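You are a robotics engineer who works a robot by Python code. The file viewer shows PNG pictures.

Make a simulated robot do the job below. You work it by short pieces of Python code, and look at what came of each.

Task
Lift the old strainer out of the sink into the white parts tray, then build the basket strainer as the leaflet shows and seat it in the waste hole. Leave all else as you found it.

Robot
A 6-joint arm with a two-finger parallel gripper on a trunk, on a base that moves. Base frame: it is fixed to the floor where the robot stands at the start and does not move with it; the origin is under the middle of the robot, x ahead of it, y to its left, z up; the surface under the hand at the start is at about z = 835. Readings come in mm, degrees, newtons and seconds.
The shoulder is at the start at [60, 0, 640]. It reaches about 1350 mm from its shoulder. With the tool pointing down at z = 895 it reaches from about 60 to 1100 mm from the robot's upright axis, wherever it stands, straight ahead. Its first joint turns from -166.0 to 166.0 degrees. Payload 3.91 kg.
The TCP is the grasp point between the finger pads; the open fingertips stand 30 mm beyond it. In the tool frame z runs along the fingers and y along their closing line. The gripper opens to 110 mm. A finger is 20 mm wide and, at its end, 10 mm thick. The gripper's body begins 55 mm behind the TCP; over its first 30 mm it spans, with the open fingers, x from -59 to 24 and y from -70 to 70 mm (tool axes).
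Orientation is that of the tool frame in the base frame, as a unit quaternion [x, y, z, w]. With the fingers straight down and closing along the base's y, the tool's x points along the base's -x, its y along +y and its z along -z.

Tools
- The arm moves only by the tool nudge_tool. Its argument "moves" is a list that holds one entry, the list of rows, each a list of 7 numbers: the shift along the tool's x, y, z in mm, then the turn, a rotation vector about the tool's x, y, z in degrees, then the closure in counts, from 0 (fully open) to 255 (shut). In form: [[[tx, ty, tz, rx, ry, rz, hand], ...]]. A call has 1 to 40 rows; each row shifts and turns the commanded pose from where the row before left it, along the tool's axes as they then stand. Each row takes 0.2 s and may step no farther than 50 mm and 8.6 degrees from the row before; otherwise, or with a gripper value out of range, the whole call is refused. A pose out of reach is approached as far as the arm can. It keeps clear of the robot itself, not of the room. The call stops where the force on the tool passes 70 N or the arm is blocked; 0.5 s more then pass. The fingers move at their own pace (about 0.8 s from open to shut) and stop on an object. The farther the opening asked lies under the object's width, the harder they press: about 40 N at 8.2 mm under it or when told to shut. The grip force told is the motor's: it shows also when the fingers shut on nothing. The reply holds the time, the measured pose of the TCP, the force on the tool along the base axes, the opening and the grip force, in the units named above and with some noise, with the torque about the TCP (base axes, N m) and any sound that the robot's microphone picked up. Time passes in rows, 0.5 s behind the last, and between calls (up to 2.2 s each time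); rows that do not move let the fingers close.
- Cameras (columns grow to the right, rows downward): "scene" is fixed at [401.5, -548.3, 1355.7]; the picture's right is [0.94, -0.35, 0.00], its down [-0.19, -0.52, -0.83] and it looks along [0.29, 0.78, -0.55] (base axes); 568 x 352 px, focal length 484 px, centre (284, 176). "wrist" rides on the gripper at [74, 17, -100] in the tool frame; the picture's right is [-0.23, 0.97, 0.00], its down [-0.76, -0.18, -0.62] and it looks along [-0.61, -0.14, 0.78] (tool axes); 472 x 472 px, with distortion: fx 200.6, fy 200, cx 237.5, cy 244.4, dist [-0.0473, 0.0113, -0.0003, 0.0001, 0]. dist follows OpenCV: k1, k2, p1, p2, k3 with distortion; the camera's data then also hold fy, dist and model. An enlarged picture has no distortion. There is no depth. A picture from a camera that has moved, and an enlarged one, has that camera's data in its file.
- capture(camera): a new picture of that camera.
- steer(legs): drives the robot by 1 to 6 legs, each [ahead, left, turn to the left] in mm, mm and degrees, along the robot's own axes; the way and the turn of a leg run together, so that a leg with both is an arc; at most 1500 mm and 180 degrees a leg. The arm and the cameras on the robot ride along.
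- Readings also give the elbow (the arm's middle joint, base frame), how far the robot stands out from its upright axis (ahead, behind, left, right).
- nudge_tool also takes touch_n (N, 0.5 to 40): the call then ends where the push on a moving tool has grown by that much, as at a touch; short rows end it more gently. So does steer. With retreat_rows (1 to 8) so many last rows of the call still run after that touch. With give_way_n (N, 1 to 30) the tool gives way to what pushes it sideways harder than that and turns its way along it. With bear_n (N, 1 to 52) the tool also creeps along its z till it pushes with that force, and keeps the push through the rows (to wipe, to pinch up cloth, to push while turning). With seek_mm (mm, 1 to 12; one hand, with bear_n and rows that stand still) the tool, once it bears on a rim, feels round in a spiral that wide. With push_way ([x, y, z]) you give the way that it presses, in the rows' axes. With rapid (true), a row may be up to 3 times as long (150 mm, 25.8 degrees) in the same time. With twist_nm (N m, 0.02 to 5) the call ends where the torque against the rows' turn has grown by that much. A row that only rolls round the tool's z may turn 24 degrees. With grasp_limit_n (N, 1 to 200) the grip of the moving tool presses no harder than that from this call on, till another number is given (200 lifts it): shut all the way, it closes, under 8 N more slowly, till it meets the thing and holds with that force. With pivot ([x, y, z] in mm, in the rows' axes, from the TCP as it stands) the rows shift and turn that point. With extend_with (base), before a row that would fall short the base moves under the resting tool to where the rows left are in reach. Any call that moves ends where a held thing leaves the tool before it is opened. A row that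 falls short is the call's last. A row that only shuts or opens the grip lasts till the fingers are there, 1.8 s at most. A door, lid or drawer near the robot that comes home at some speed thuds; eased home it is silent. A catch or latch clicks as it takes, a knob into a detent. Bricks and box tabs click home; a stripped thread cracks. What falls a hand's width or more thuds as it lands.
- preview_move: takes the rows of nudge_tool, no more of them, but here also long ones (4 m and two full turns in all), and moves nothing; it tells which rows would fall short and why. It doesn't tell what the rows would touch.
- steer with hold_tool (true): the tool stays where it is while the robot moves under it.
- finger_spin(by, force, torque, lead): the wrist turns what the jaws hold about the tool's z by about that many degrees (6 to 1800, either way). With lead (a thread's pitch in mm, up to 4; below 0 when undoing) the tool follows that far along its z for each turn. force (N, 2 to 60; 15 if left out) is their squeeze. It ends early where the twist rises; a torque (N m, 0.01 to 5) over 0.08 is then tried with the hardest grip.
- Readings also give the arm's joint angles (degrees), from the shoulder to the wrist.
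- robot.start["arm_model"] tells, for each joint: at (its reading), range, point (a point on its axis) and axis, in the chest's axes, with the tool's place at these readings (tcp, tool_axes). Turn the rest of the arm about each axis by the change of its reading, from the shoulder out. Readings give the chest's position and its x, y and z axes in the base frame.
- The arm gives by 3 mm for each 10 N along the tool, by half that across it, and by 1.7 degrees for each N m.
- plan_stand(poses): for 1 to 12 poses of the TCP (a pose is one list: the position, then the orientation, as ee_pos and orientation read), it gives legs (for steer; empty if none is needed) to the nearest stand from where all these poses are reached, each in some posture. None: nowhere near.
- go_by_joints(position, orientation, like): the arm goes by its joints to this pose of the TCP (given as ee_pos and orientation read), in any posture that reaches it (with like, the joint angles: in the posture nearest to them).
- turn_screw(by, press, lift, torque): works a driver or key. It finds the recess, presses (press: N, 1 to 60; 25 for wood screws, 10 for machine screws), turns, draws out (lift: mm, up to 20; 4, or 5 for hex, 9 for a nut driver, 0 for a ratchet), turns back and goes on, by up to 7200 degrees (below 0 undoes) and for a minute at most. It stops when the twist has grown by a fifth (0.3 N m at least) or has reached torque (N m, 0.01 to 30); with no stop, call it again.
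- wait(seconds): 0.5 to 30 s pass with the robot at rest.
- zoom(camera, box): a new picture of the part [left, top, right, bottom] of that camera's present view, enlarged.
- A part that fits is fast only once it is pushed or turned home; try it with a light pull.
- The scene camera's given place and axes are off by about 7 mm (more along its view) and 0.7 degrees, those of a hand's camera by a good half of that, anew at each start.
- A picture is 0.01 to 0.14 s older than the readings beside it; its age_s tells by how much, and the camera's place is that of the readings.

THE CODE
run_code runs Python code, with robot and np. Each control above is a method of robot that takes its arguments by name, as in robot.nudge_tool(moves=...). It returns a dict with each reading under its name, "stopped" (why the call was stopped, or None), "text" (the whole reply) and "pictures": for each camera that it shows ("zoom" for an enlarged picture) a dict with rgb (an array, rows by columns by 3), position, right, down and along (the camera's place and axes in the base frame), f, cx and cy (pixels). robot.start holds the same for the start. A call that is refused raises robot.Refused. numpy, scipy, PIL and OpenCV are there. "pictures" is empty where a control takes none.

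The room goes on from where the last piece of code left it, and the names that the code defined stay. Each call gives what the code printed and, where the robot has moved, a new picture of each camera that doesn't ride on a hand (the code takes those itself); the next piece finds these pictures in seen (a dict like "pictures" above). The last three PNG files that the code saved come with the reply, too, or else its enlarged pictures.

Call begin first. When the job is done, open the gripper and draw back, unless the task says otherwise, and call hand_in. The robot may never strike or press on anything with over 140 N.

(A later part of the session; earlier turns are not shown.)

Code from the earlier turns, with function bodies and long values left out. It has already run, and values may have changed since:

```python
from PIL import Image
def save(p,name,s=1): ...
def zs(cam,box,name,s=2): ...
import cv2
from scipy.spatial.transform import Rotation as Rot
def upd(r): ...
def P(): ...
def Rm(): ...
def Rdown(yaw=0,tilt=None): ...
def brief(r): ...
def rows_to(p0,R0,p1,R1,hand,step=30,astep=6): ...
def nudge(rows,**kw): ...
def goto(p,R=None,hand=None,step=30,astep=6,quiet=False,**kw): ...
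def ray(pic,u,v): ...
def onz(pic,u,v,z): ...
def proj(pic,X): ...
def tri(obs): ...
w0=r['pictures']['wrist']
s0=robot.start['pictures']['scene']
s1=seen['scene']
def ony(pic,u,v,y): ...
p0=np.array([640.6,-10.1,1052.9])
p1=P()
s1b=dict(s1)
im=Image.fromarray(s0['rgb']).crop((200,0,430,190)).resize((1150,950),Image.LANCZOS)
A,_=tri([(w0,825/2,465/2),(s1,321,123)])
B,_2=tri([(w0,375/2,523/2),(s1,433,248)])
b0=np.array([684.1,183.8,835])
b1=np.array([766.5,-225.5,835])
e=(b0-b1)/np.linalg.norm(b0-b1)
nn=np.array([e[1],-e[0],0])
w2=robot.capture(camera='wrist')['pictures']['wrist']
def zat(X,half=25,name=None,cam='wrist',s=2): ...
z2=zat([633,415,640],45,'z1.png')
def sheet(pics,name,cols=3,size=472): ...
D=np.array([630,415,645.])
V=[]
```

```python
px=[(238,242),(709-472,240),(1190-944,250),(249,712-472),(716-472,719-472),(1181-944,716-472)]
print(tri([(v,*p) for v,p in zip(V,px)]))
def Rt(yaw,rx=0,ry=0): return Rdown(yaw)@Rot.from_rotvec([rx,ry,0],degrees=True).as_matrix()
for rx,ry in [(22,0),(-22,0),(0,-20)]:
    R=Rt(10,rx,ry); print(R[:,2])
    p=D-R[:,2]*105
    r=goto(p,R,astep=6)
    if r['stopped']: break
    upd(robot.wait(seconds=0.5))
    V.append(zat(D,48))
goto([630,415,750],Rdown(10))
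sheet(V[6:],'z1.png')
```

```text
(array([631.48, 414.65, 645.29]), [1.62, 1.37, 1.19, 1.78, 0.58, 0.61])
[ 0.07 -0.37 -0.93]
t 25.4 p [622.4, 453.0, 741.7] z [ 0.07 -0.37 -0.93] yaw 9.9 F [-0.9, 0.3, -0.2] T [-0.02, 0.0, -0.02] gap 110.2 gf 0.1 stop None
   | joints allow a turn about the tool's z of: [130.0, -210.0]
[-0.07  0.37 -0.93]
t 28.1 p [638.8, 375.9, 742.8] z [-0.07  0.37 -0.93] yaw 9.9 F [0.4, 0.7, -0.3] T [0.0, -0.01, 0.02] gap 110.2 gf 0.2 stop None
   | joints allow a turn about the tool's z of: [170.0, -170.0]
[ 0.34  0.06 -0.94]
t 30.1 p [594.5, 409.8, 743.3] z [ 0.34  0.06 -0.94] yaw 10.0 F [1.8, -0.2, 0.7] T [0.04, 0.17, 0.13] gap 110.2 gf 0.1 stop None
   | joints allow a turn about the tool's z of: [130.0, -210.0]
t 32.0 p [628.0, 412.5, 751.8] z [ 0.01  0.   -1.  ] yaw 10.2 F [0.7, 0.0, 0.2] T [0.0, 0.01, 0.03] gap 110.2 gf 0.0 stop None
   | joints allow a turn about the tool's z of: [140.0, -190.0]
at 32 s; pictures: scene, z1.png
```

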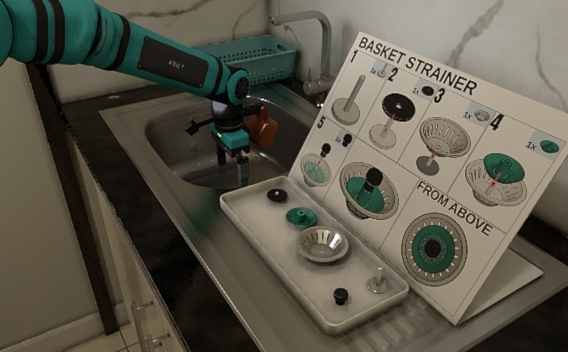

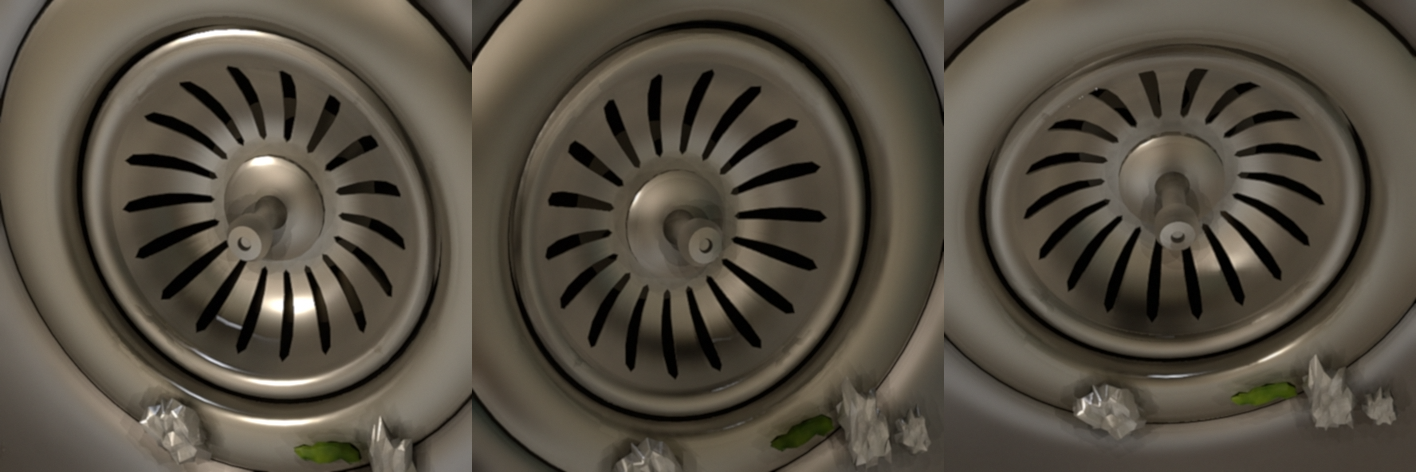

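```python
from scipy.optimize import least_squares
px+= [(244,244),(706-472,245),(1177-944,237)]
OBS=[(v,'pin',*p) for v,p in zip(V,px)]+[(z2,'pin',477/2,479/2)]
def corr(pic,d):
    C=np.array([pic['right'],pic['down'],pic['along']]).T
    u,_,vt=np.linalg.svd(C);C=u@vt
    q=dict(pic); q['position']=np.array(pic['position'])+C@d[:3]
    C2=C@Rot.from_rotvec(d[3:6],degrees=True).as_matrix()
    q['right'],q['down'],q['along']=C2.T
    return q
def calib(OBS,show=True):
    names=sorted(set(o[1] for o in OBS))
    X0=[tri([(o[0],o[2],o[3]) for o in OBS if o[1]==n])[0] for n in names]
    def f(x,pri=True):
        res=[]
        for pic,n,u,v in OBS:
            q=corr(pic,x[:6]);X=x[6+3*names.index(n):9+3*names.index(n)]
            dist=np.linalg.norm(X-q['position'])
            res+=list((proj(q,X)[0]-[u,v])*dist/pic['f']/0.25)
        if pri: res+=list(x[:3]/3)+list(x[3:6]/0.4)
        return np.array(res)
    s=least_squares(f,np.r_[np.zeros(6),np.ravel(X0)],loss='soft_l1',f_scale=2)
    cov=np.linalg.inv(s.jac.T@s.jac)
    if show:
        print('d',s.x[:6],'sd',np.sqrt(np.diag(cov))[:6])
        for i,n in enumerate(names): print(n,s.x[6+3*i:9+3*i],np.sqrt(np.diag(cov))[6+3*i:9+3*i])
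        print('res mm',(f(s.x,False)*0.25).round(2))
    return s.x[:6],{n:s.x[6+3*i:9+3*i] for i,n in enumerate(names)}
CAL,PT=calib(OBS)
```

```text
d [-0.47 -2.01 -0.47 -0.15 -0.02 -0.63] sd [0.72 1.03 2.35 0.14 0.18 0.48]
pin [631.1  414.04 640.91] [0.16 0.2  0.68]
res mm [-0.47  0.72  0.1  -0.77  0.18 -0.78 -0.39  0.67  0.56 -0.46  0.45  0.1  -0.29 -0.79 -1.05  0.31  0.23  0.71  0.19  0.01]
at 32 s; pictures: none, as the robot has not moved
```

```python
L=[]
for i in range(5):
    r=upd(robot.wait(seconds=0.5)); w=robot.capture(camera='wrist')['pictures']['wrist']
    print(r['ee_pos'],r['orientation'],r['joint angles'],w['position'],np.round(w['along'],4).tolist(), r['robot x, y, heading'], r['chest position'])
r=nudge([[0,0,0,0,0,0,200]]); brief(r)
w=robot.capture(camera='wrist')['pictures']['wrist']; save(w,'w.png',2)
zf=zat(P()+[0,0,-15],55,'z1.png')
```

```text
[628.0, 412.7, 751.6] [-0.088, 0.996, 0.001, 0.004] [-36.1, 15.6, 0.0, 105.0, -0.3, 58.7, 26.1] [552.8 418.3 851.5] [0.6283, -0.0311, -0.7773] [-0.5, -0.0, -0.1] [62.6, 0.1, 639.4]
[628.0, 412.7, 751.6] [-0.088, 0.996, 0.001, 0.004] [-36.1, 15.6, 0.0, 105.1, -0.3, 58.7, 26.1] [552.8 418.3 851.5] [0.6285, -0.0311, -0.7772] [-0.5, -0.0, -0.1] [62.6, 0.1, 639.4]
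[628.0, 412.7, 751.6] [-0.088, 0.996, 0.001, 0.004] [-36.1, 15.6, 0.0, 105.1, -0.3, 58.7, 26.1] [552.7 418.3 851.5] [0.6285, -0.0311, -0.7771] [-0.5, -0.0, -0.1] [62.6, 0.1, 639.4]
[628.0, 412.7, 751.6] [-0.088, 0.996, 0.001, 0.004] [-36.1, 15.6, 0.0, 105.1, -0.3, 58.7, 26.1] [552.7 418.3 851.5] [0.6285, -0.0311, -0.7771] [-0.5, -0.0, -0.1] [62.6, 0.1, 639.4]
[628.0, 412.7, 751.6] [-0.088, 0.996, 0.001, 0.004] [-36.1, 15.6, 0.0, 105.1, -0.3, 58.7, 26.1] [552.7 418.3 851.5] [0.6285, -0.0311, -0.7771] [-0.5, -0.0, -0.1] [62.6, 0.1, 639.4]
t 35.5 p [628.0, 412.7, 751.4] z [ 0.01  0.   -1.  ] yaw 10.2 F [-0.1, 0.5, -0.1] T [-0.03, 0.02, 0.01] gap 23.9 gf 0.0 stop None
   | mean force: [-0.11, -0.29, -0.21]
   | joints allow a turn about the tool's z of: [140.0, -190.0]
at 36 s; pictures: scene, w.png, z1.png
```

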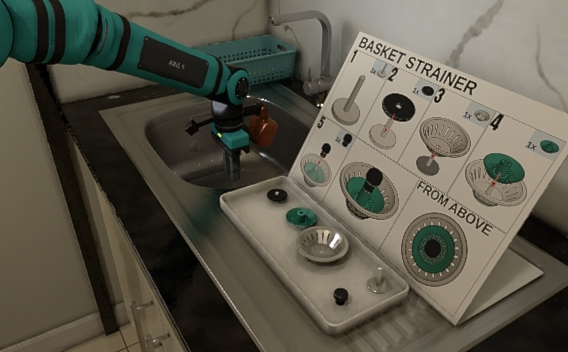

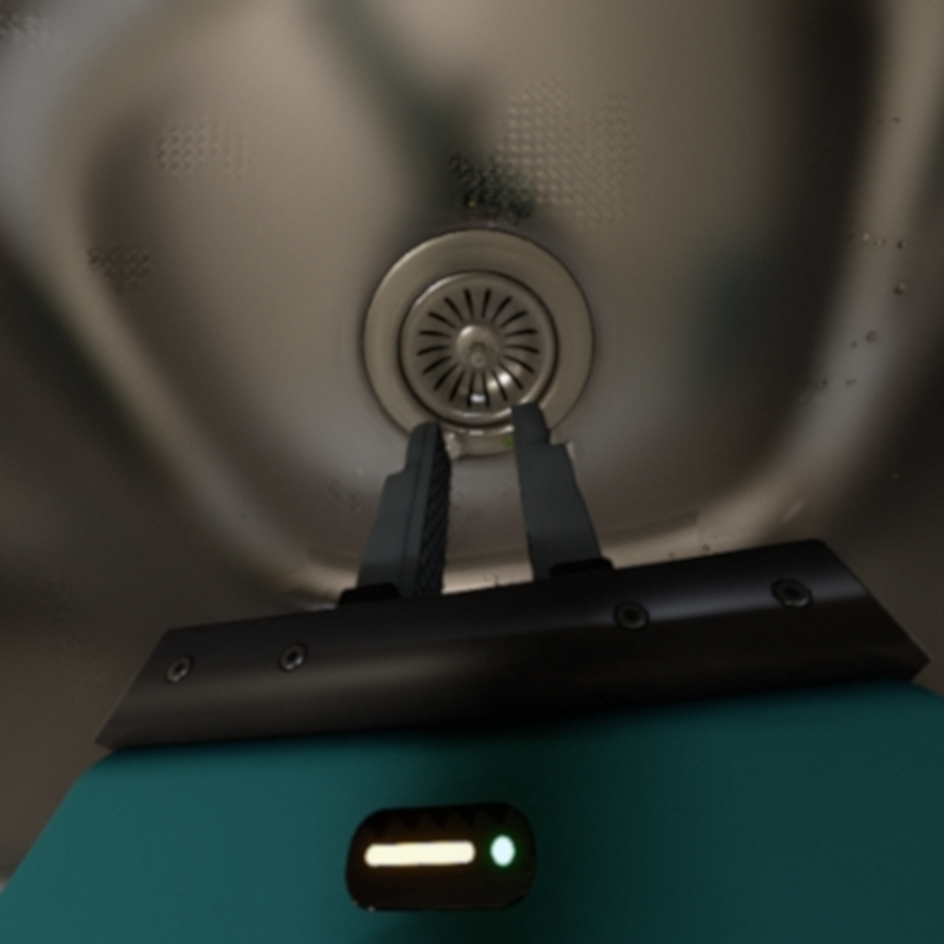

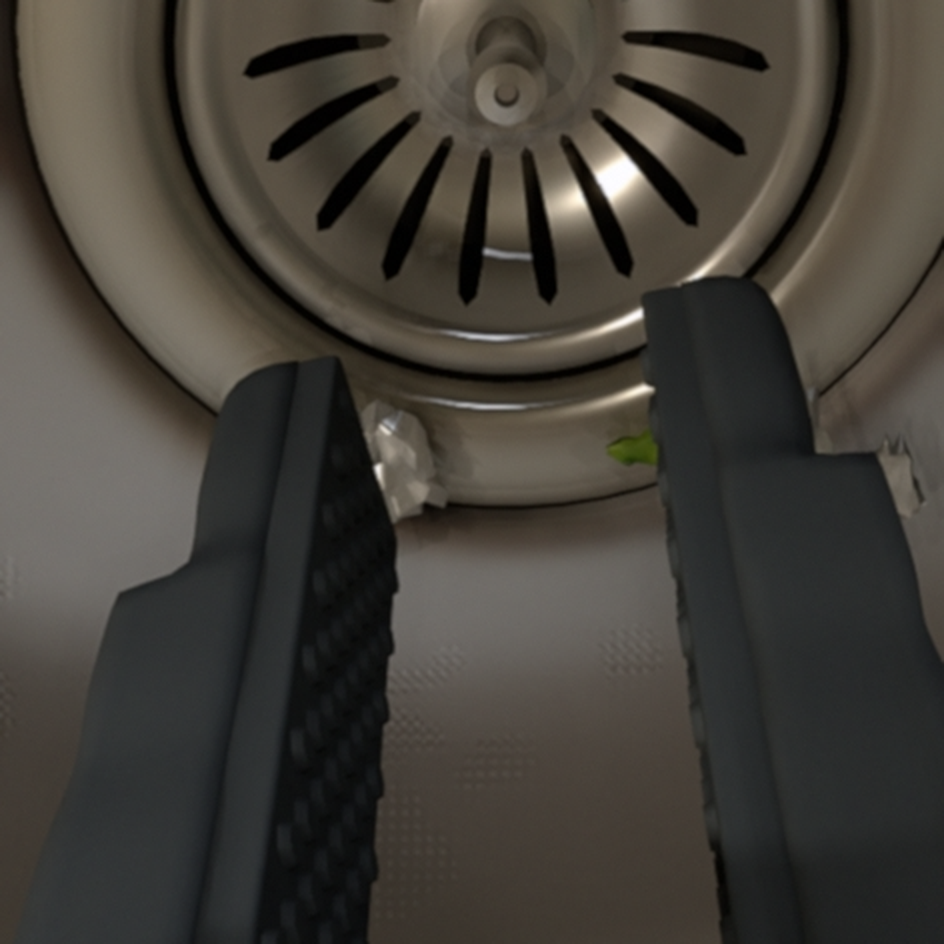

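```python
def intool(pic):
    # camera in tool frame: nominal mount is constant
    q=dict(pic)
    q['position']=CAMT[0];q['right'],q['down'],q['along']=CAMT[1].T
    return q
Cs=[v['tR'].T@np.array([v['right'],v['down'],v['along']]).T for v in V]; ps=[v['tR'].T@(v['position']-v['tp']) for v in V]
CAMT=(np.mean(ps,0),Rot.from_matrix(Cs).mean().as_matrix()); print(CAMT[0],np.round(CAMT[1].T,4).tolist())
for d in (np.zeros(6),CAL):
    q=corr(intool(zf),d)
    print([onz(q,u/2,v/2,30) for u,v in [(336,357),(643,294),(395,525)]])
def circ(c,r,n=90,R=np.eye(3)):
    a=np.linspace(0,2*np.pi,n,endpoint=False); return np.array(c)+(np.c_[r*np.cos(a),r*np.sin(a),0*a])@R.T
def fitcirc(obs,x0,fixr=None,fixz=None):
    # obs: list of (pic, [(u,v),..]) ; horizontal circle
    def f(x):
        res=[]
        for pic,pts in obs:
            for u,v in pts:
                X=onz(pic,u,v,fixz if fixz is not None else x[2]); res.append(np.hypot(*(X[:2]-x[:2]))-(fixr or x[3]))
        return np.array(res)
    s=least_squares(f,np.array(x0,float)); return s.x,s.fun.round(2)
c=lambda p:corr(p,CAL)
# base of the pin, dome edge
print('pin base',tri([(c(V[6]),271,213),(c(V[7]),680-472,225),(c(V[8]),1171-944,188)]))
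print('dome',fitcirc([(c(V[6]),[(265,156),(324,215),(226,195),(290,260)]),(c(V[7]),[(680-472,170),(627-472,228),(665-472,280)]),(c(V[8]),[(1170-944,133),(1120-944,180),(1226-944,178)])],[631,414,625,12]))
print('rim',fitcirc([(c(V[6]),[(228,28),(83,185),(290,395),(437,250)]),(c(V[7]),[(720-472,32),(866-472,200),(665-472,412),(515-472,255)]),(c(V[8]),[(1180-944,45),(987-944,210),(1175-944,357),(1368-944,195)])],[631,414,635,40]))
print('flange',fitcirc([(c(z2),[(485/2,60/2),(82/2,440/2),(877/2,430/2),(480/2,823/2)]),(c(V[6]),[(5,150),(100,390)]),(c(V[8]),[(1175-944,427),(944-944,70)])],[631,414,635,55]))
```

```text
[  73.82   16.99 -100.25] [[-0.2279, 0.9737, -0.0001], [-0.7616, -0.1783, -0.623], [-0.6066, -0.1419, 0.7822]]
[array([  7.08, -12.55,  30.  ]), array([ 6.92, 14.25, 30.  ]), array([-10.99, -12.2 ,  30.  ])]
[array([  8.93, -12.87,  30.  ]), array([ 9.1 , 13.82, 30.  ]), array([ -9.06, -12.37,  30.  ])]
pin base (array([630.87, 414.39, 624.31]), [0.82, 0.66, 0.93])
dome (array([631.62, 414.49, 621.46,  12.43]), array([-0.57, -0.43, -0.02,  0.59,  0.29, -0.75,  0.1 ,  1.02,  0.18, -0.41]))
rim (array([630.72, 414.76, 637.43,  41.43]), array([-0.42,  0.4 ,  0.3 ,  0.08, -0.54,  0.49, -0.29, -0.26,  0.18,  0.6 , -0.59,  0.04]))
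flange (array([632.23, 414.11, 642.99,  60.02]), array([ 0.49, -0.2 , -0.39, -0.93, -1.53,  1.06,  0.7 ,  0.78]))
at 36 s; pictures: none, as the robot has not moved
```

```python
def fine(p,R=None,tol=0.3,n=4,**kw):
    p=np.array(p,float)
    if R is None: R=Rm()
    for i in range(n):
        r=goto(p,R,quiet=True,**kw)
        e=P()-p; a=np.degrees(Rot.from_matrix(R.T@Rm()).magnitude())
        if r['stopped'] or (np.linalg.norm(e)<tol and a<0.25): break
    print('fine',i+1,'err',e,round(a,2),'F',r['ft_force'],'gap',r['finger_gap'],r['stopped'])
    return r
def cnt(g): return int(round(255*(1-g/110.2)))
goto([631,414.5,700],Rdown(10),hand=cnt(19))
fine([631,414.5,678],Rdown(10))
zz=zat([631,414.5,641],42,'z1.png')
print(proj(c(zz),[631,414.5,641])*2)
```

```text
t 36.4 p [631.4, 414.9, 699.2] z [-0.01 -0.   -1.  ] yaw 9.6 F [0.6, 0.1, 0.2] T [-0.01, -0.01, -0.01] gap 18.6 gf 0.1 stop None
   | joints allow a turn about the tool's z of: [140.0, -190.0]
fine 4 err [-0.8  1.4 -1.2] 0.51 F [-0.7, -0.3, 0.7] gap 18.6 None
[[479.28 498.63]]
at 39 s; pictures: scene, z1.png
```

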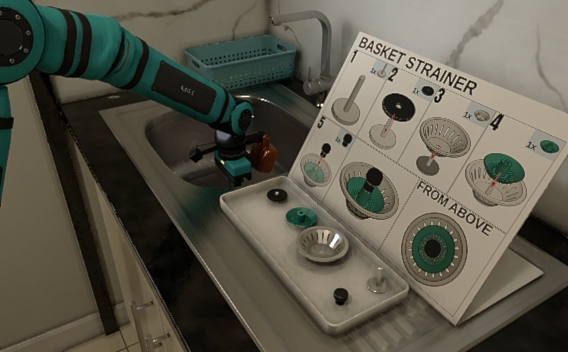

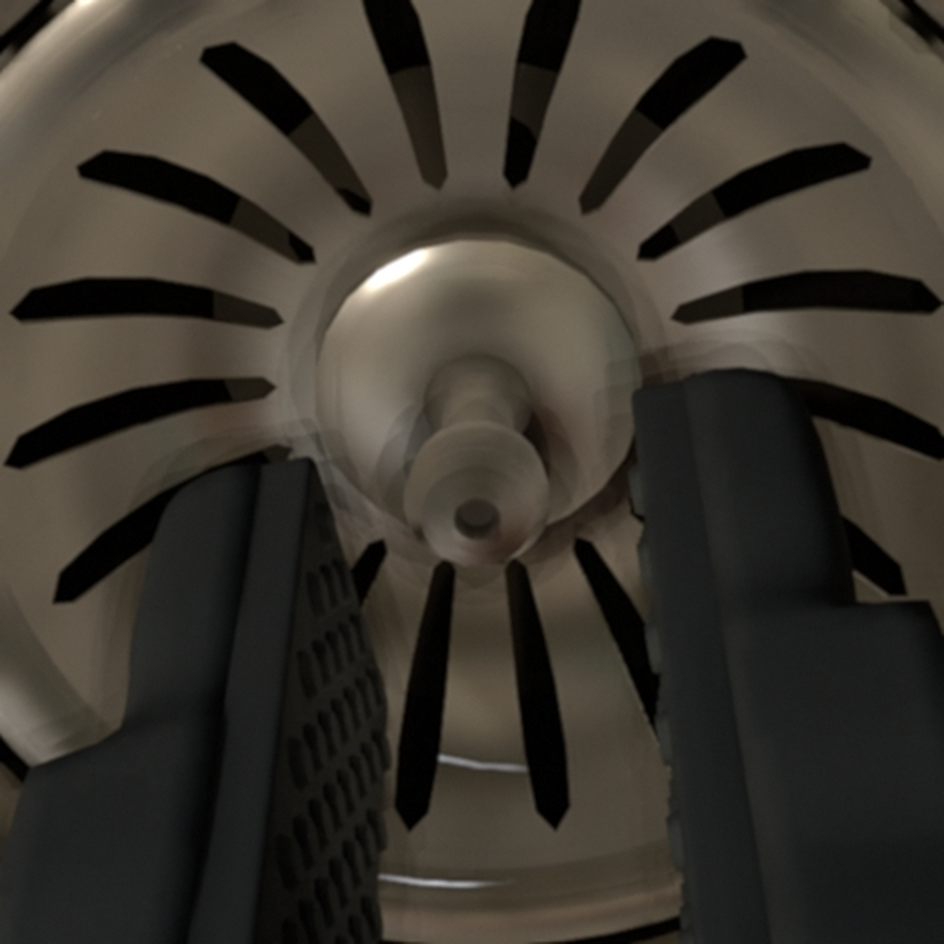

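```python
r=goto([631.3,414.5,660.5],Rm(),step=4,touch_n=5)
zz=zat([631,414.5,641],42,'z1.png')
```

```text
t 40.8 p [632.6, 412.4, 661.5] z [-0.01 -0.   -1.  ] yaw 10.2 F [0.0, -0.1, 0.0] T [-0.01, -0.02, -0.01] gap 18.6 gf 0.0 stop None
   | joints allow a turn about the tool's z of: [140.0, -190.0]
at 41 s; pictures: scene, z1.png
```

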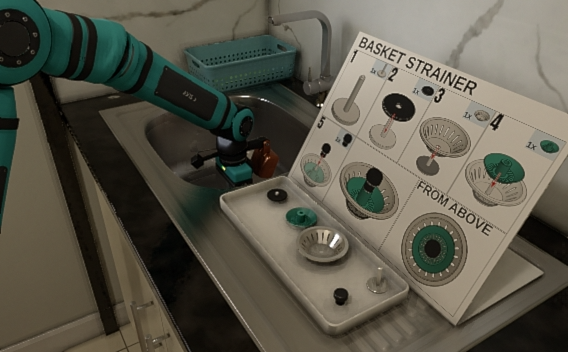

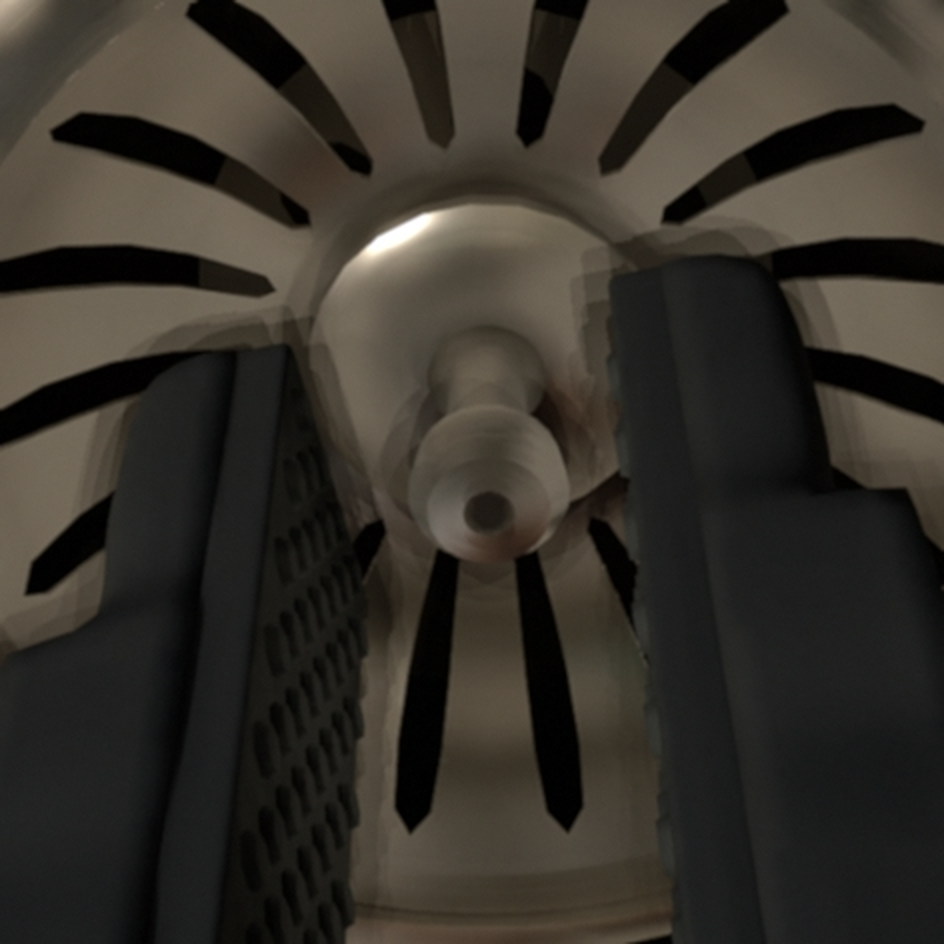

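```python
def rel(d,hand=None,step=30,quiet=False,**kw):
    return goto(P()+np.array(d,float),Rm(),hand=hand,step=step,quiet=quiet,**kw)
r=rel([-0.5,1.2,-1.5],touch_n=5)
r=nudge([[0,0,0,0,0,0,255]]*2,grasp_limit_n=25); brief(r)
r=nudge([[0,0,0,0,0,0,255]]*3); brief(r)
r=rel([0,0,15],step=3,touch_n=15)
zz=zat(P()+[0,0,-25],80,'z1.png')
```

```text
t 41.6 p [631.3, 414.5, 659.6] z [-0.01 -0.   -1.  ] yaw 10.2 F [-1.1, 0.9, -0.1] T [0.0, 0.0, 0.0] gap 18.6 gf 0.1 stop None
   | joints allow a turn about the tool's z of: [140.0, -190.0]
t 43.0 p [631.1, 414.3, 659.9] z [-0.01 -0.   -1.  ] yaw 10.2 F [0.3, 0.4, -0.4] T [0.01, 0.06, 0.03] gap 8.9 gf 25.2 stop None
   | mean force: [0.22, -0.01, 0.95]
   | joints allow a turn about the tool's z of: [140.0, -190.0]
t 43.7 p [631.2, 415.6, 660.1] z [-0.01 -0.   -1.  ] yaw 10.2 F [0.6, 0.3, 2.1] T [0.02, -0.02, 0.02] gap 8.9 gf 24.3 stop None
   | mean force: [0.92, -0.35, 1.86]
   | joints allow a turn about the tool's z of: [140.0, -190.0]
t 45.2 p [630.8, 415.2, 673.2] z [-0.01 -0.   -1.  ] yaw 10.2 F [1.0, -0.7, 0.2] T [0.0, -0.01, 0.03] gap 8.9 gf 25.1 stop None
   | joints allow a turn about the tool's z of: [140.0, -190.0]
at 45 s; pictures: scene, z1.png
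```

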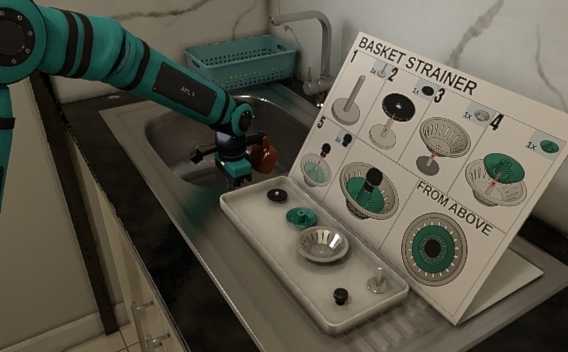

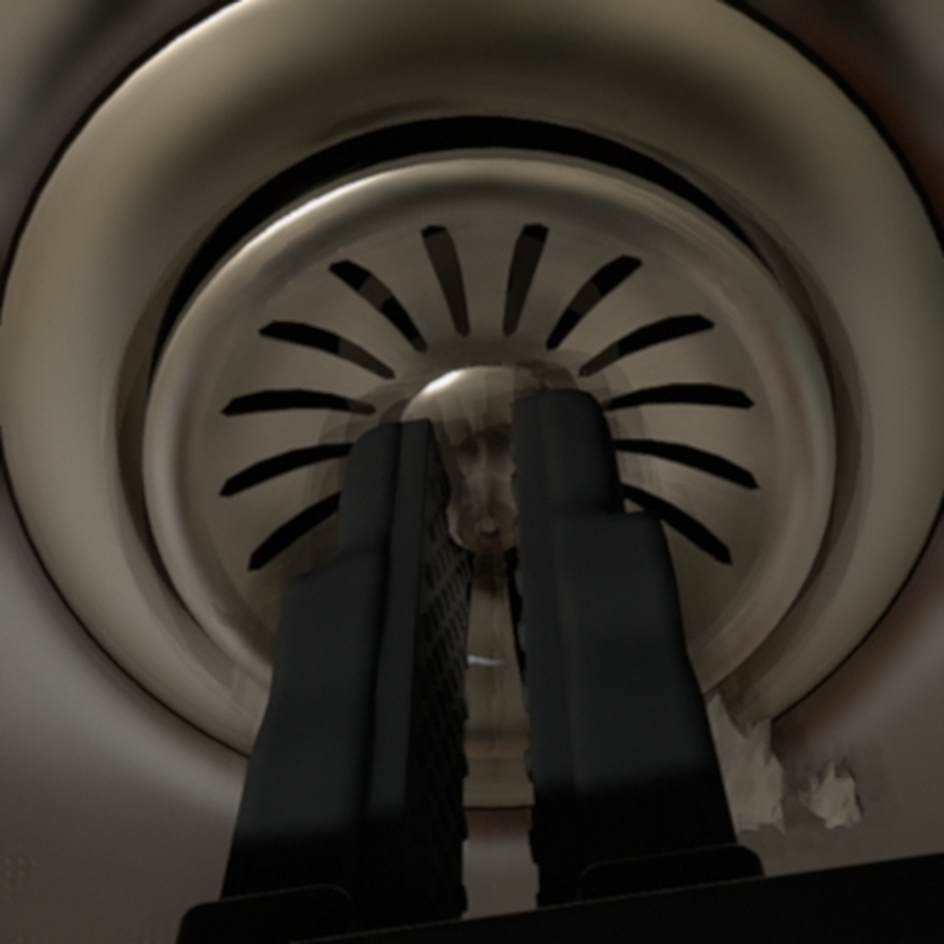

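```python
r=rel([0,0,60],step=8)
r=goto([560,400,800],Rdown(10),step=20)
zd=zat([631,414.5,630],45,'z1.png')
r=goto([560,360,960],Rdown(10),step=25)
r=goto([570,120,960],Rdown(10),step=25)
w3=robot.capture(camera='wrist')['pictures']['wrist']; save(w3,'w.png',2)
zo=zat(P()+[0,0,-30],40,'z2.png',cam='scene')
```

```text
t 47.5 p [631.6, 415.1, 733.5] z [-0.01 -0.   -1.  ] yaw 10.2 F [0.0, -0.3, -0.4] T [-0.03, -0.01, 0.0] gap 8.9 gf 25.2 stop None
   | joints allow a turn about the tool's z of: [140.0, -190.0]
t 49.2 p [559.1, 400.4, 800.1] z [ 0.  0. -1.] yaw 10.2 F [-0.7, 0.5, 0.1] T [0.0, 0.03, 0.02] gap 8.9 gf 24.8 stop None
   | joints allow a turn about the tool's z of: [140.0, -200.0]
t 51.1 p [558.2, 359.6, 960.5] z [-0.  0. -1.] yaw 9.8 F [0.3, -0.4, 0.4] T [-0.01, 0.02, -0.01] gap 8.9 gf 24.7 stop None
   | joints allow a turn about the tool's z of: [140.0, -190.0]
t 53.6 p [569.4, 121.0, 959.0] z [ 0. -0. -1.] yaw 10.2 F [0.2, -0.9, -0.7] T [0.0, 0.01, 0.05] gap 8.9 gf 24.9 stop None
   | joints allow a turn about the tool's z of: [160.0, -170.0]
at 54 s; pictures: scene, z1.png, w.png, z2.png
```

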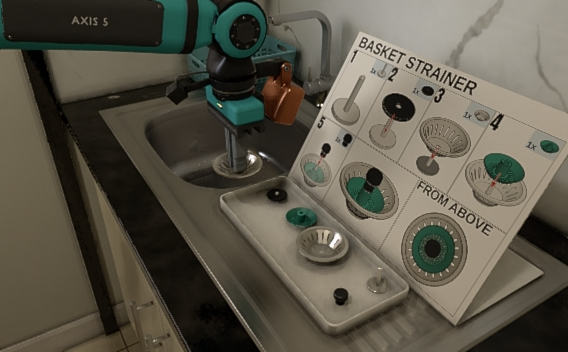

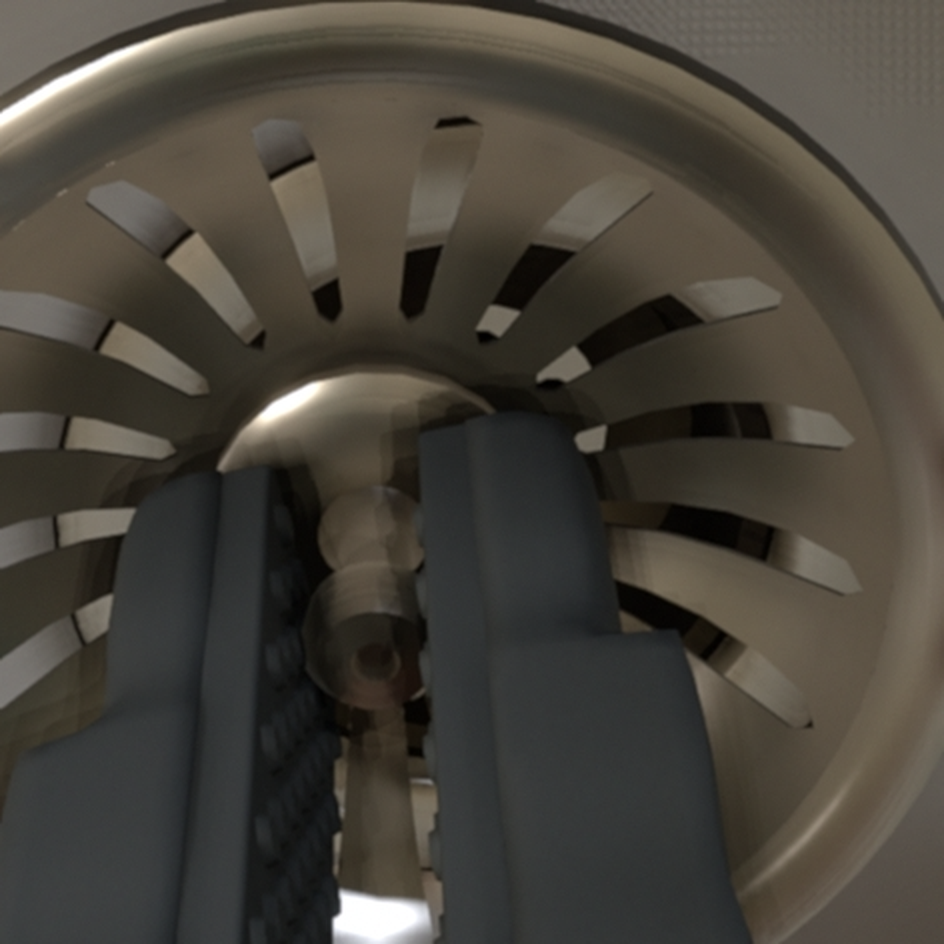

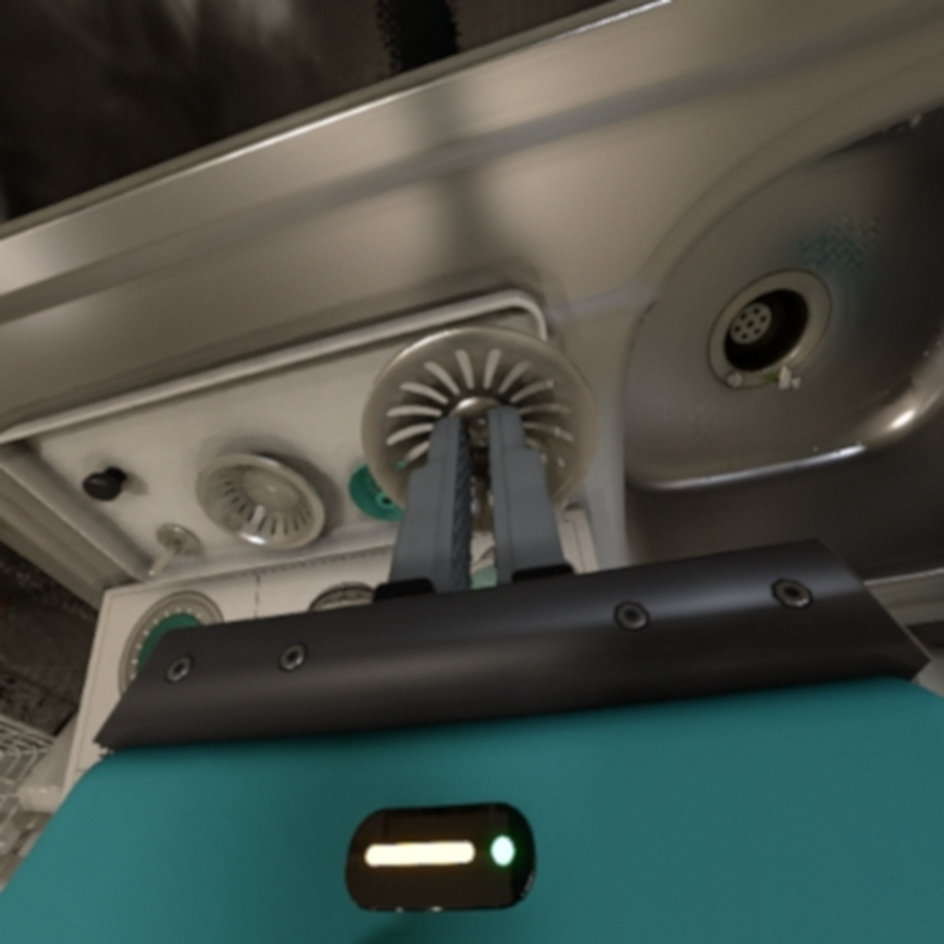

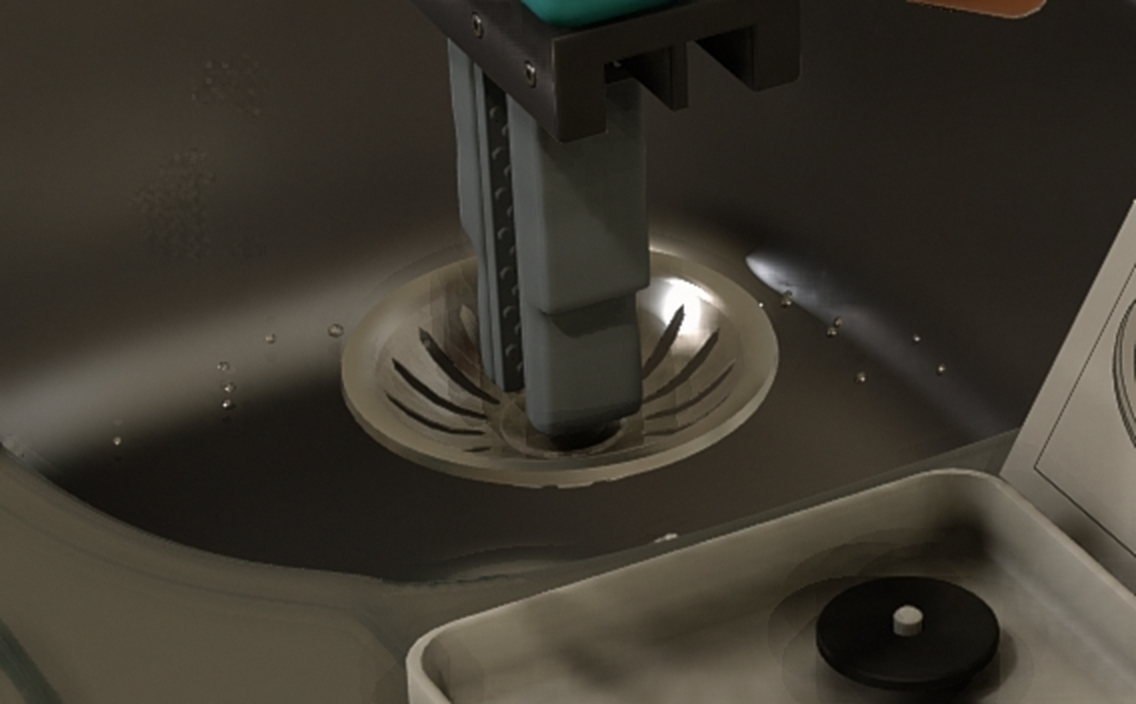

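```python
from PIL import ImageDraw
def ortho(pic,z,x0,x1,y0,y1,s=3,grid=20):
    # picture: up=+x, left=+y
    H=int((x1-x0)*s);W=int((y1-y0)*s)
    yy,xx=np.meshgrid(y1-(np.arange(W)+.5)/s,x1-(np.arange(H)+.5)/s)
    uv=proj(pic,np.c_[xx.ravel(),yy.ravel(),np.full(xx.size,z)]).astype(np.float32)
    im=cv2.remap(np.asarray(pic['rgb']).astype(np.uint8),uv[:,0].reshape(H,W),uv[:,1].reshape(H,W),cv2.INTER_CUBIC)
    im=Image.fromarray(im);d=ImageDraw.Draw(im)
    if grid:
        for x in np.arange(np.ceil(x0/grid)*grid,x1,grid):
            d.text((2,(x1-x)*s-5),str(int(x)),fill=(255,255,0))
            for y in np.arange(np.ceil(y0/grid)*grid,y1,grid): d.ellipse([(y1-y)*s-1,(x1-x)*s-1,(y1-y)*s+1,(x1-x)*s+1],fill=(255,0,0))
        for y in np.arange(np.ceil(y0/grid)*grid,y1,grid): d.text(((y1-y)*s-10,2),str(int(y)),fill=(255,255,0))
    return im
ortho(c(w0),840,520,780,-210,210).save('z1.png')
r=goto([540,20,1010],Rt(10,35,0),step=25,astep=4)
zo=zat(P()+Rm()[:,2]*30,45,'z2.png',cam='scene')
r=goto([570,100,960],Rdown(10),step=25,astep=4)
```

```text
t 56.1 p [540.6, 19.9, 1010.5] z [ 0.1  -0.57 -0.82] yaw 9.6 F [-0.3, 0.2, -0.4] T [-0.01, -0.01, -0.05] gap 8.9 gf 24.9 stop None
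   | joints allow a turn about the tool's z of: [160.0, -180.0]
t 58.3 p [569.3, 99.8, 961.9] z [ 0.   -0.01 -1.  ] yaw 10.3 F [0.4, 0.3, -0.7] T [0.0, -0.01, -0.01] gap 8.9 gf 25.5 stop None
   | joints allow a turn about the tool's z of: [170.0, -170.0]
at 58 s; pictures: scene, z1.png, z2.png
```

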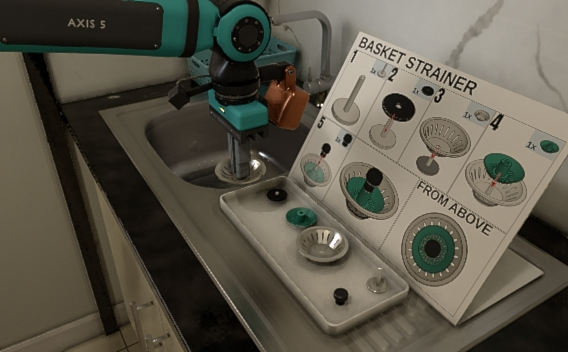

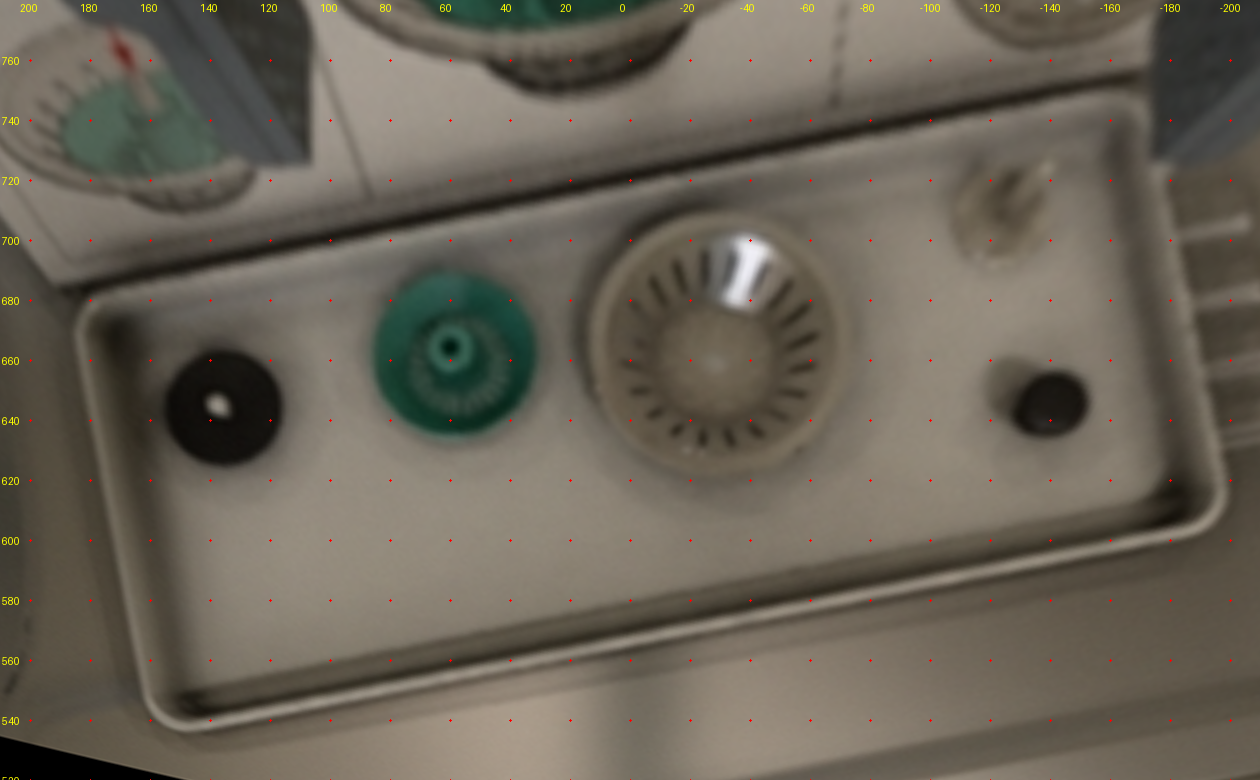

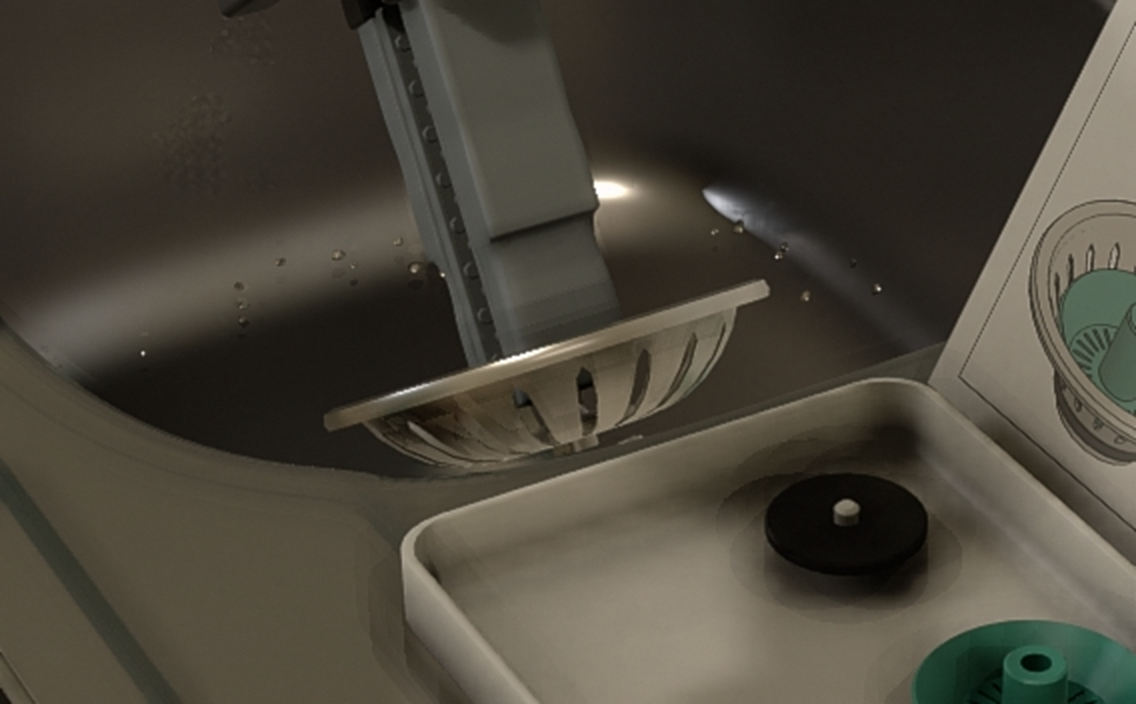

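```python
T=[]
for p,yaw in [([620,-10,960],10),([590,230,960],10)]:
    r=goto(p,Rdown(yaw),step=25); upd(robot.wait(seconds=0.5))
    T.append(zat([615,100,840],85,'z%d.png'%(len(T)+1)))
```

```text
t 60.6 p [620.5, -9.3, 958.3] z [ 0.    0.01 -1.  ] yaw 9.8 F [-0.7, 0.2, -0.3] T [0.0, 0.0, -0.01] gap 8.9 gf 25.2 stop None
   | joints allow a turn about the tool's z of: [180.0, -160.0]
t 64.3 p [588.9, 228.9, 960.8] z [-0. -0. -1.] yaw 9.6 F [-0.5, 0.6, -1.3] T [0.0, 0.01, -0.02] gap 8.9 gf 25.8 stop None
   | joints allow a turn about the tool's z of: [160.0, -180.0]
at 65 s; pictures: scene, z1.png, z2.png
```

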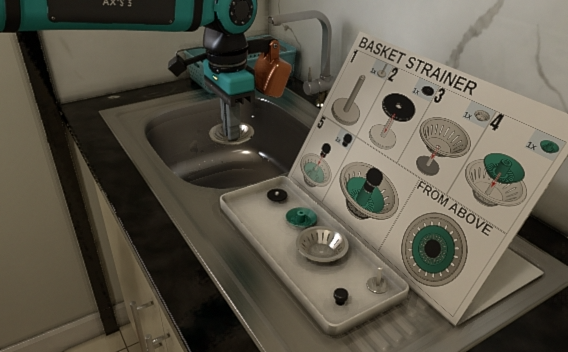

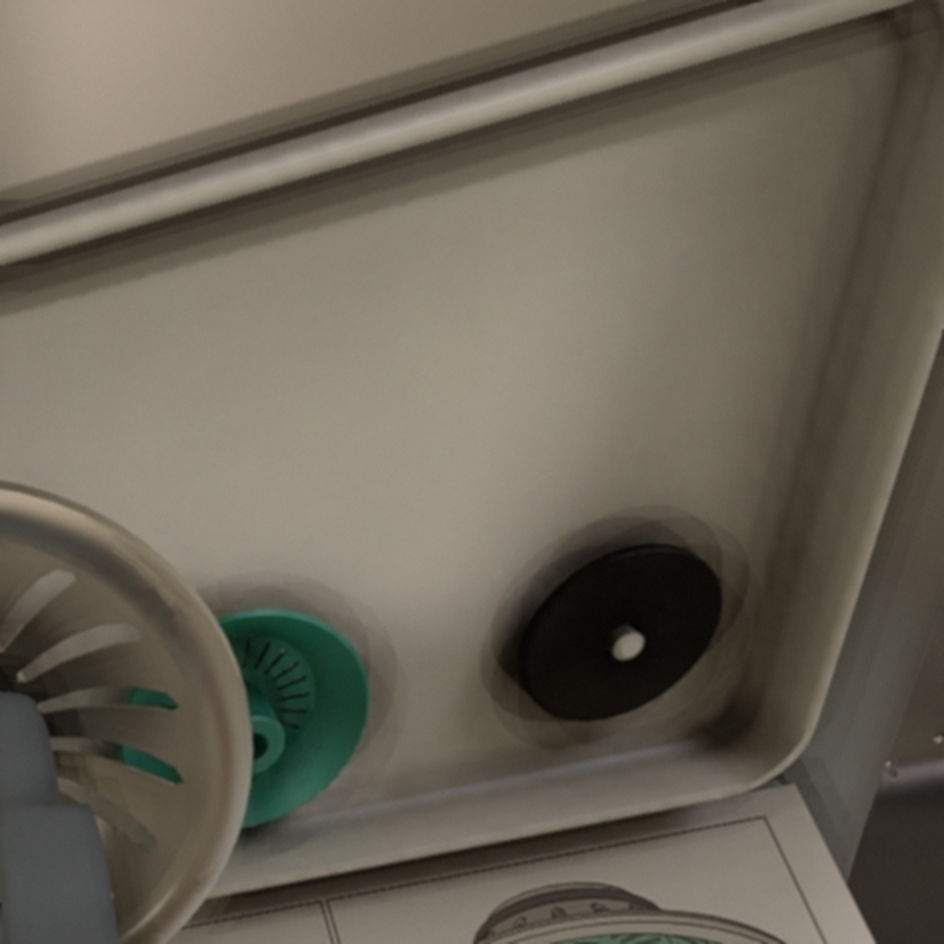

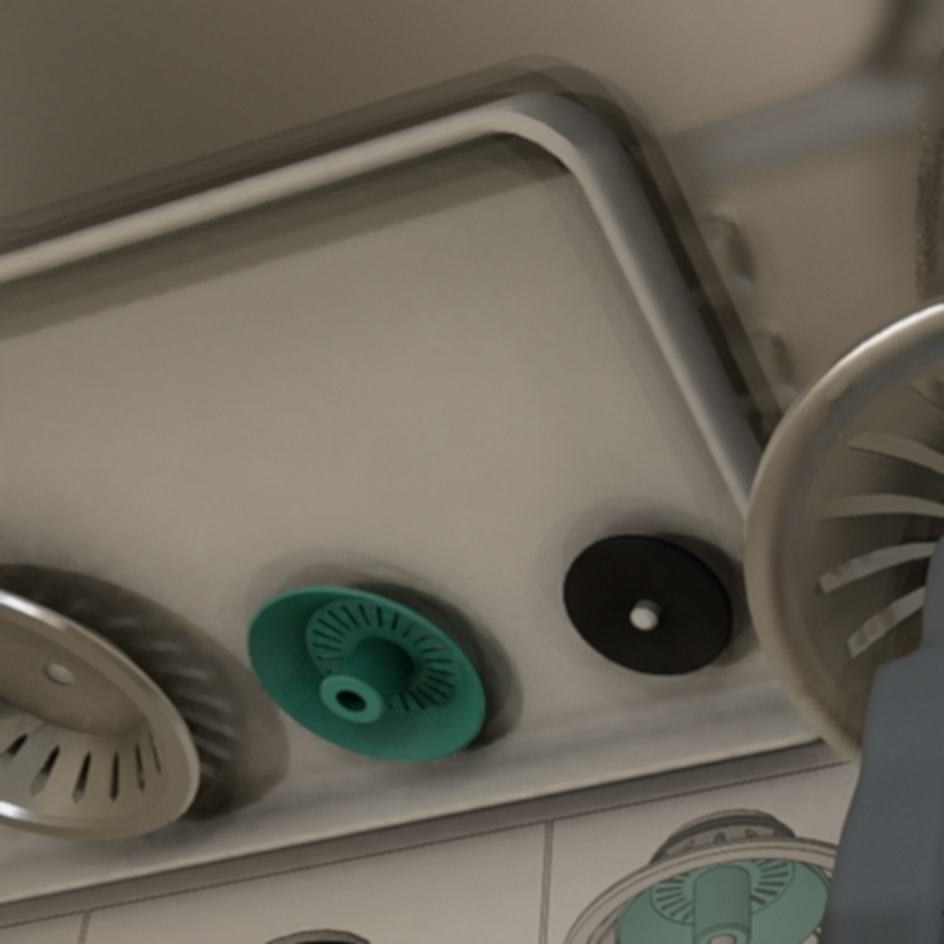

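```python
h=lambda L:[(u/2,v/2) for u,v in L]
a,b=c(T[0]),c(T[1])
print('peg',tri([(a,628/2,645/2),(b,644/2,617/2),(c(w0),685/2,267/2)]))
print('hub',tri([(a,257/2,745/2),(b,349/2,699/2),(c(w0),576/2,317/2)]))
print('seal',fitcirc([(a,h([(660,547),(721,610),(585,719),(521,660)])),(b,h([(625,537),(565,595),(668,674),(730,615)]))],[644,135,842,19]))
print('green',fitcirc([(a,h([(270,610),(368,690),(300,812)])),(b,h([(320,587),(248,640),(410,761),(485,700)]))],[660,58,842,27]))
for z in (845,850,855,860):
    print(z,'front',[onz(a,*p,z)[:2] for p in h([(0,265),(450,135),(880,12)])],[onz(b,*p,z)[:2] for p in h([(0,282),(490,132)])])
    print('  left',[onz(a,*p,z)[:2] for p in h([(935,350),(830,690)])],[onz(b,*p,z)[:2] for p in h([(590,200),(740,505)])])
```

```text
peg (array([641.09, 131.66, 856.76]), [1.24, 1.3, 0.97])
hub (array([656.75,  57.82, 862.98]), [1.75, 1.42, 1.77])
seal (array([640.85, 132.13, 854.07,  18.71]), array([ 1.  , -0.08, -1.62,  0.4 , -1.07, -0.2 ,  1.38,  0.19]))
green (array([658.31,  57.95, 854.1 ,  26.93]), array([ 1.41,  0.15, -0.83, -1.37, -0.17,  0.61,  0.18]))
845 front [array([569.45,   7.3 ]), array([555.13,  79.67]), array([543.15, 140.97])] [array([565.99,  21.04]), array([544.79, 128.29])]
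  left [array([591.04, 174.49]), array([658.6 , 188.05])] [array([556.92, 142.83]), array([621.24, 156.35])]
850 front [array([568.8 ,   7.03]), array([554.82,  77.68]), array([543.13, 137.52])] [array([564.74,  25.96]), array([544.02, 130.72])]
  left [array([589.88, 170.25]), array([655.84, 183.49])] [array([555.87, 144.92]), array([618.7 , 158.13])]
855 front [array([568.15,   6.75]), array([554.51,  75.69]), array([543.1 , 134.08])] [array([563.48,  30.87]), array([543.26, 133.14])]
  left [array([588.72, 166.01]), array([653.07, 178.93])] [array([554.83, 147.01]), array([616.16, 159.91])]
860 front [array([567.51,   6.48]), array([554.2,  73.7]), array([543.08, 130.63])] [array([562.23,  35.79]), array([542.5 , 135.57])]
  left [array([587.56, 161.77]), array([650.31, 174.37])] [array([553.78, 149.1 ]), array([613.63, 161.68])]
at 65 s; pictures: none, as the robot has not moved
```

```python
OBS2=OBS+[(T[0],'peg',628/2,645/2),(T[1],'peg',644/2,617/2),(T[0],'hub',257/2,745/2),(T[1],'hub',349/2,699/2)]
CAL,PT=calib(OBS2)
a,b=c(T[0]),c(T[1])
print('seal',fitcirc([(a,h([(660,547),(721,610),(585,719),(521,660)])),(b,h([(625,537),(565,595),(668,674),(730,615)]))],[644,135,842,19]))
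print('green',fitcirc([(a,h([(270,610),(368,690),(300,812)])),(b,h([(320,587),(248,640),(410,761),(485,700)]))],[660,58,842,27]))
for z in (855,860,865):
    print(z,'front',[onz(a,*p,z)[:2] for p in h([(0,265),(450,135),(880,12)])],[onz(b,*p,z)[:2] for p in h([(0,282),(490,132)])])
    print('  left',[onz(a,*p,z)[:2] for p in h([(935,350),(830,690)])],[onz(b,*p,z)[:2] for p in h([(590,200),(740,505)])])
q=corr(intool(zf),CAL); print([onz(q,u/2,v/2,30) for u,v in [(336,357),(643,294),(395,525)]])
```

```text
d [-0.8  -1.85 -0.33 -0.11 -0.12 -0.1 ] sd [0.68 1.02 2.35 0.13 0.16 0.06]
hub [655.84  58.48 863.69] [0.97 0.27 2.38]
peg [641.08 131.77 857.34] [0.92 0.28 2.31]
pin [631.08 413.98 640.93] [0.16 0.19 0.69]
res mm [-0.5   0.73  0.06 -0.8   0.13 -0.72 -0.39  0.71  0.68 -0.43  0.56  0.07 -0.29 -0.82 -1.04  0.33  0.25  0.71  0.22  0.01  0.    0.01 -0.   -0.01
  0.01  0.04 -0.   -0.03]
seal (array([641.06, 131.77, 853.91,  18.71]), array([-0.24,  0.18, -0.27,  0.18,  0.09, -0.04,  0.13, -0.03]))
green (array([657.48,  57.8 , 854.09,  26.73]), array([ 0.09, -0.28,  0.53, -0.13,  0.19, -0.49,  0.1 ]))
855 front [array([568.32,   7.08]), array([555.27,  76.26]), array([544.33, 135.02])] [array([561.66,  31.93]), array([542.44, 133.68])]
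  left [array([590.38, 166.77]), array([655.07, 179.21])] [array([554.11, 147.39]), array([615.44, 159.75])]
860 front [array([567.67,   6.79]), array([554.94,  74.25]), array([544.28, 131.55])] [array([560.45,  36.82]), array([541.71, 136.08])]
  left [array([589.18, 162.5 ]), array([652.26, 174.63])] [array([553.09, 149.46]), array([612.92, 161.52])]
865 front [array([567.02,   6.5 ]), array([554.62,  72.23]), array([544.23, 128.07])] [array([559.24,  41.7 ]), array([540.97, 138.49])]
  left [array([587.98, 158.24]), array([649.46, 170.05])] [array([552.06, 151.54]), array([610.41, 163.29])]
[array([  9.08, -13.19,  30.  ]), array([ 8.97, 13.47, 30.  ]), array([ -8.89, -12.84,  30.  ])]
at 65 s; pictures: none, as the robot has not moved
```

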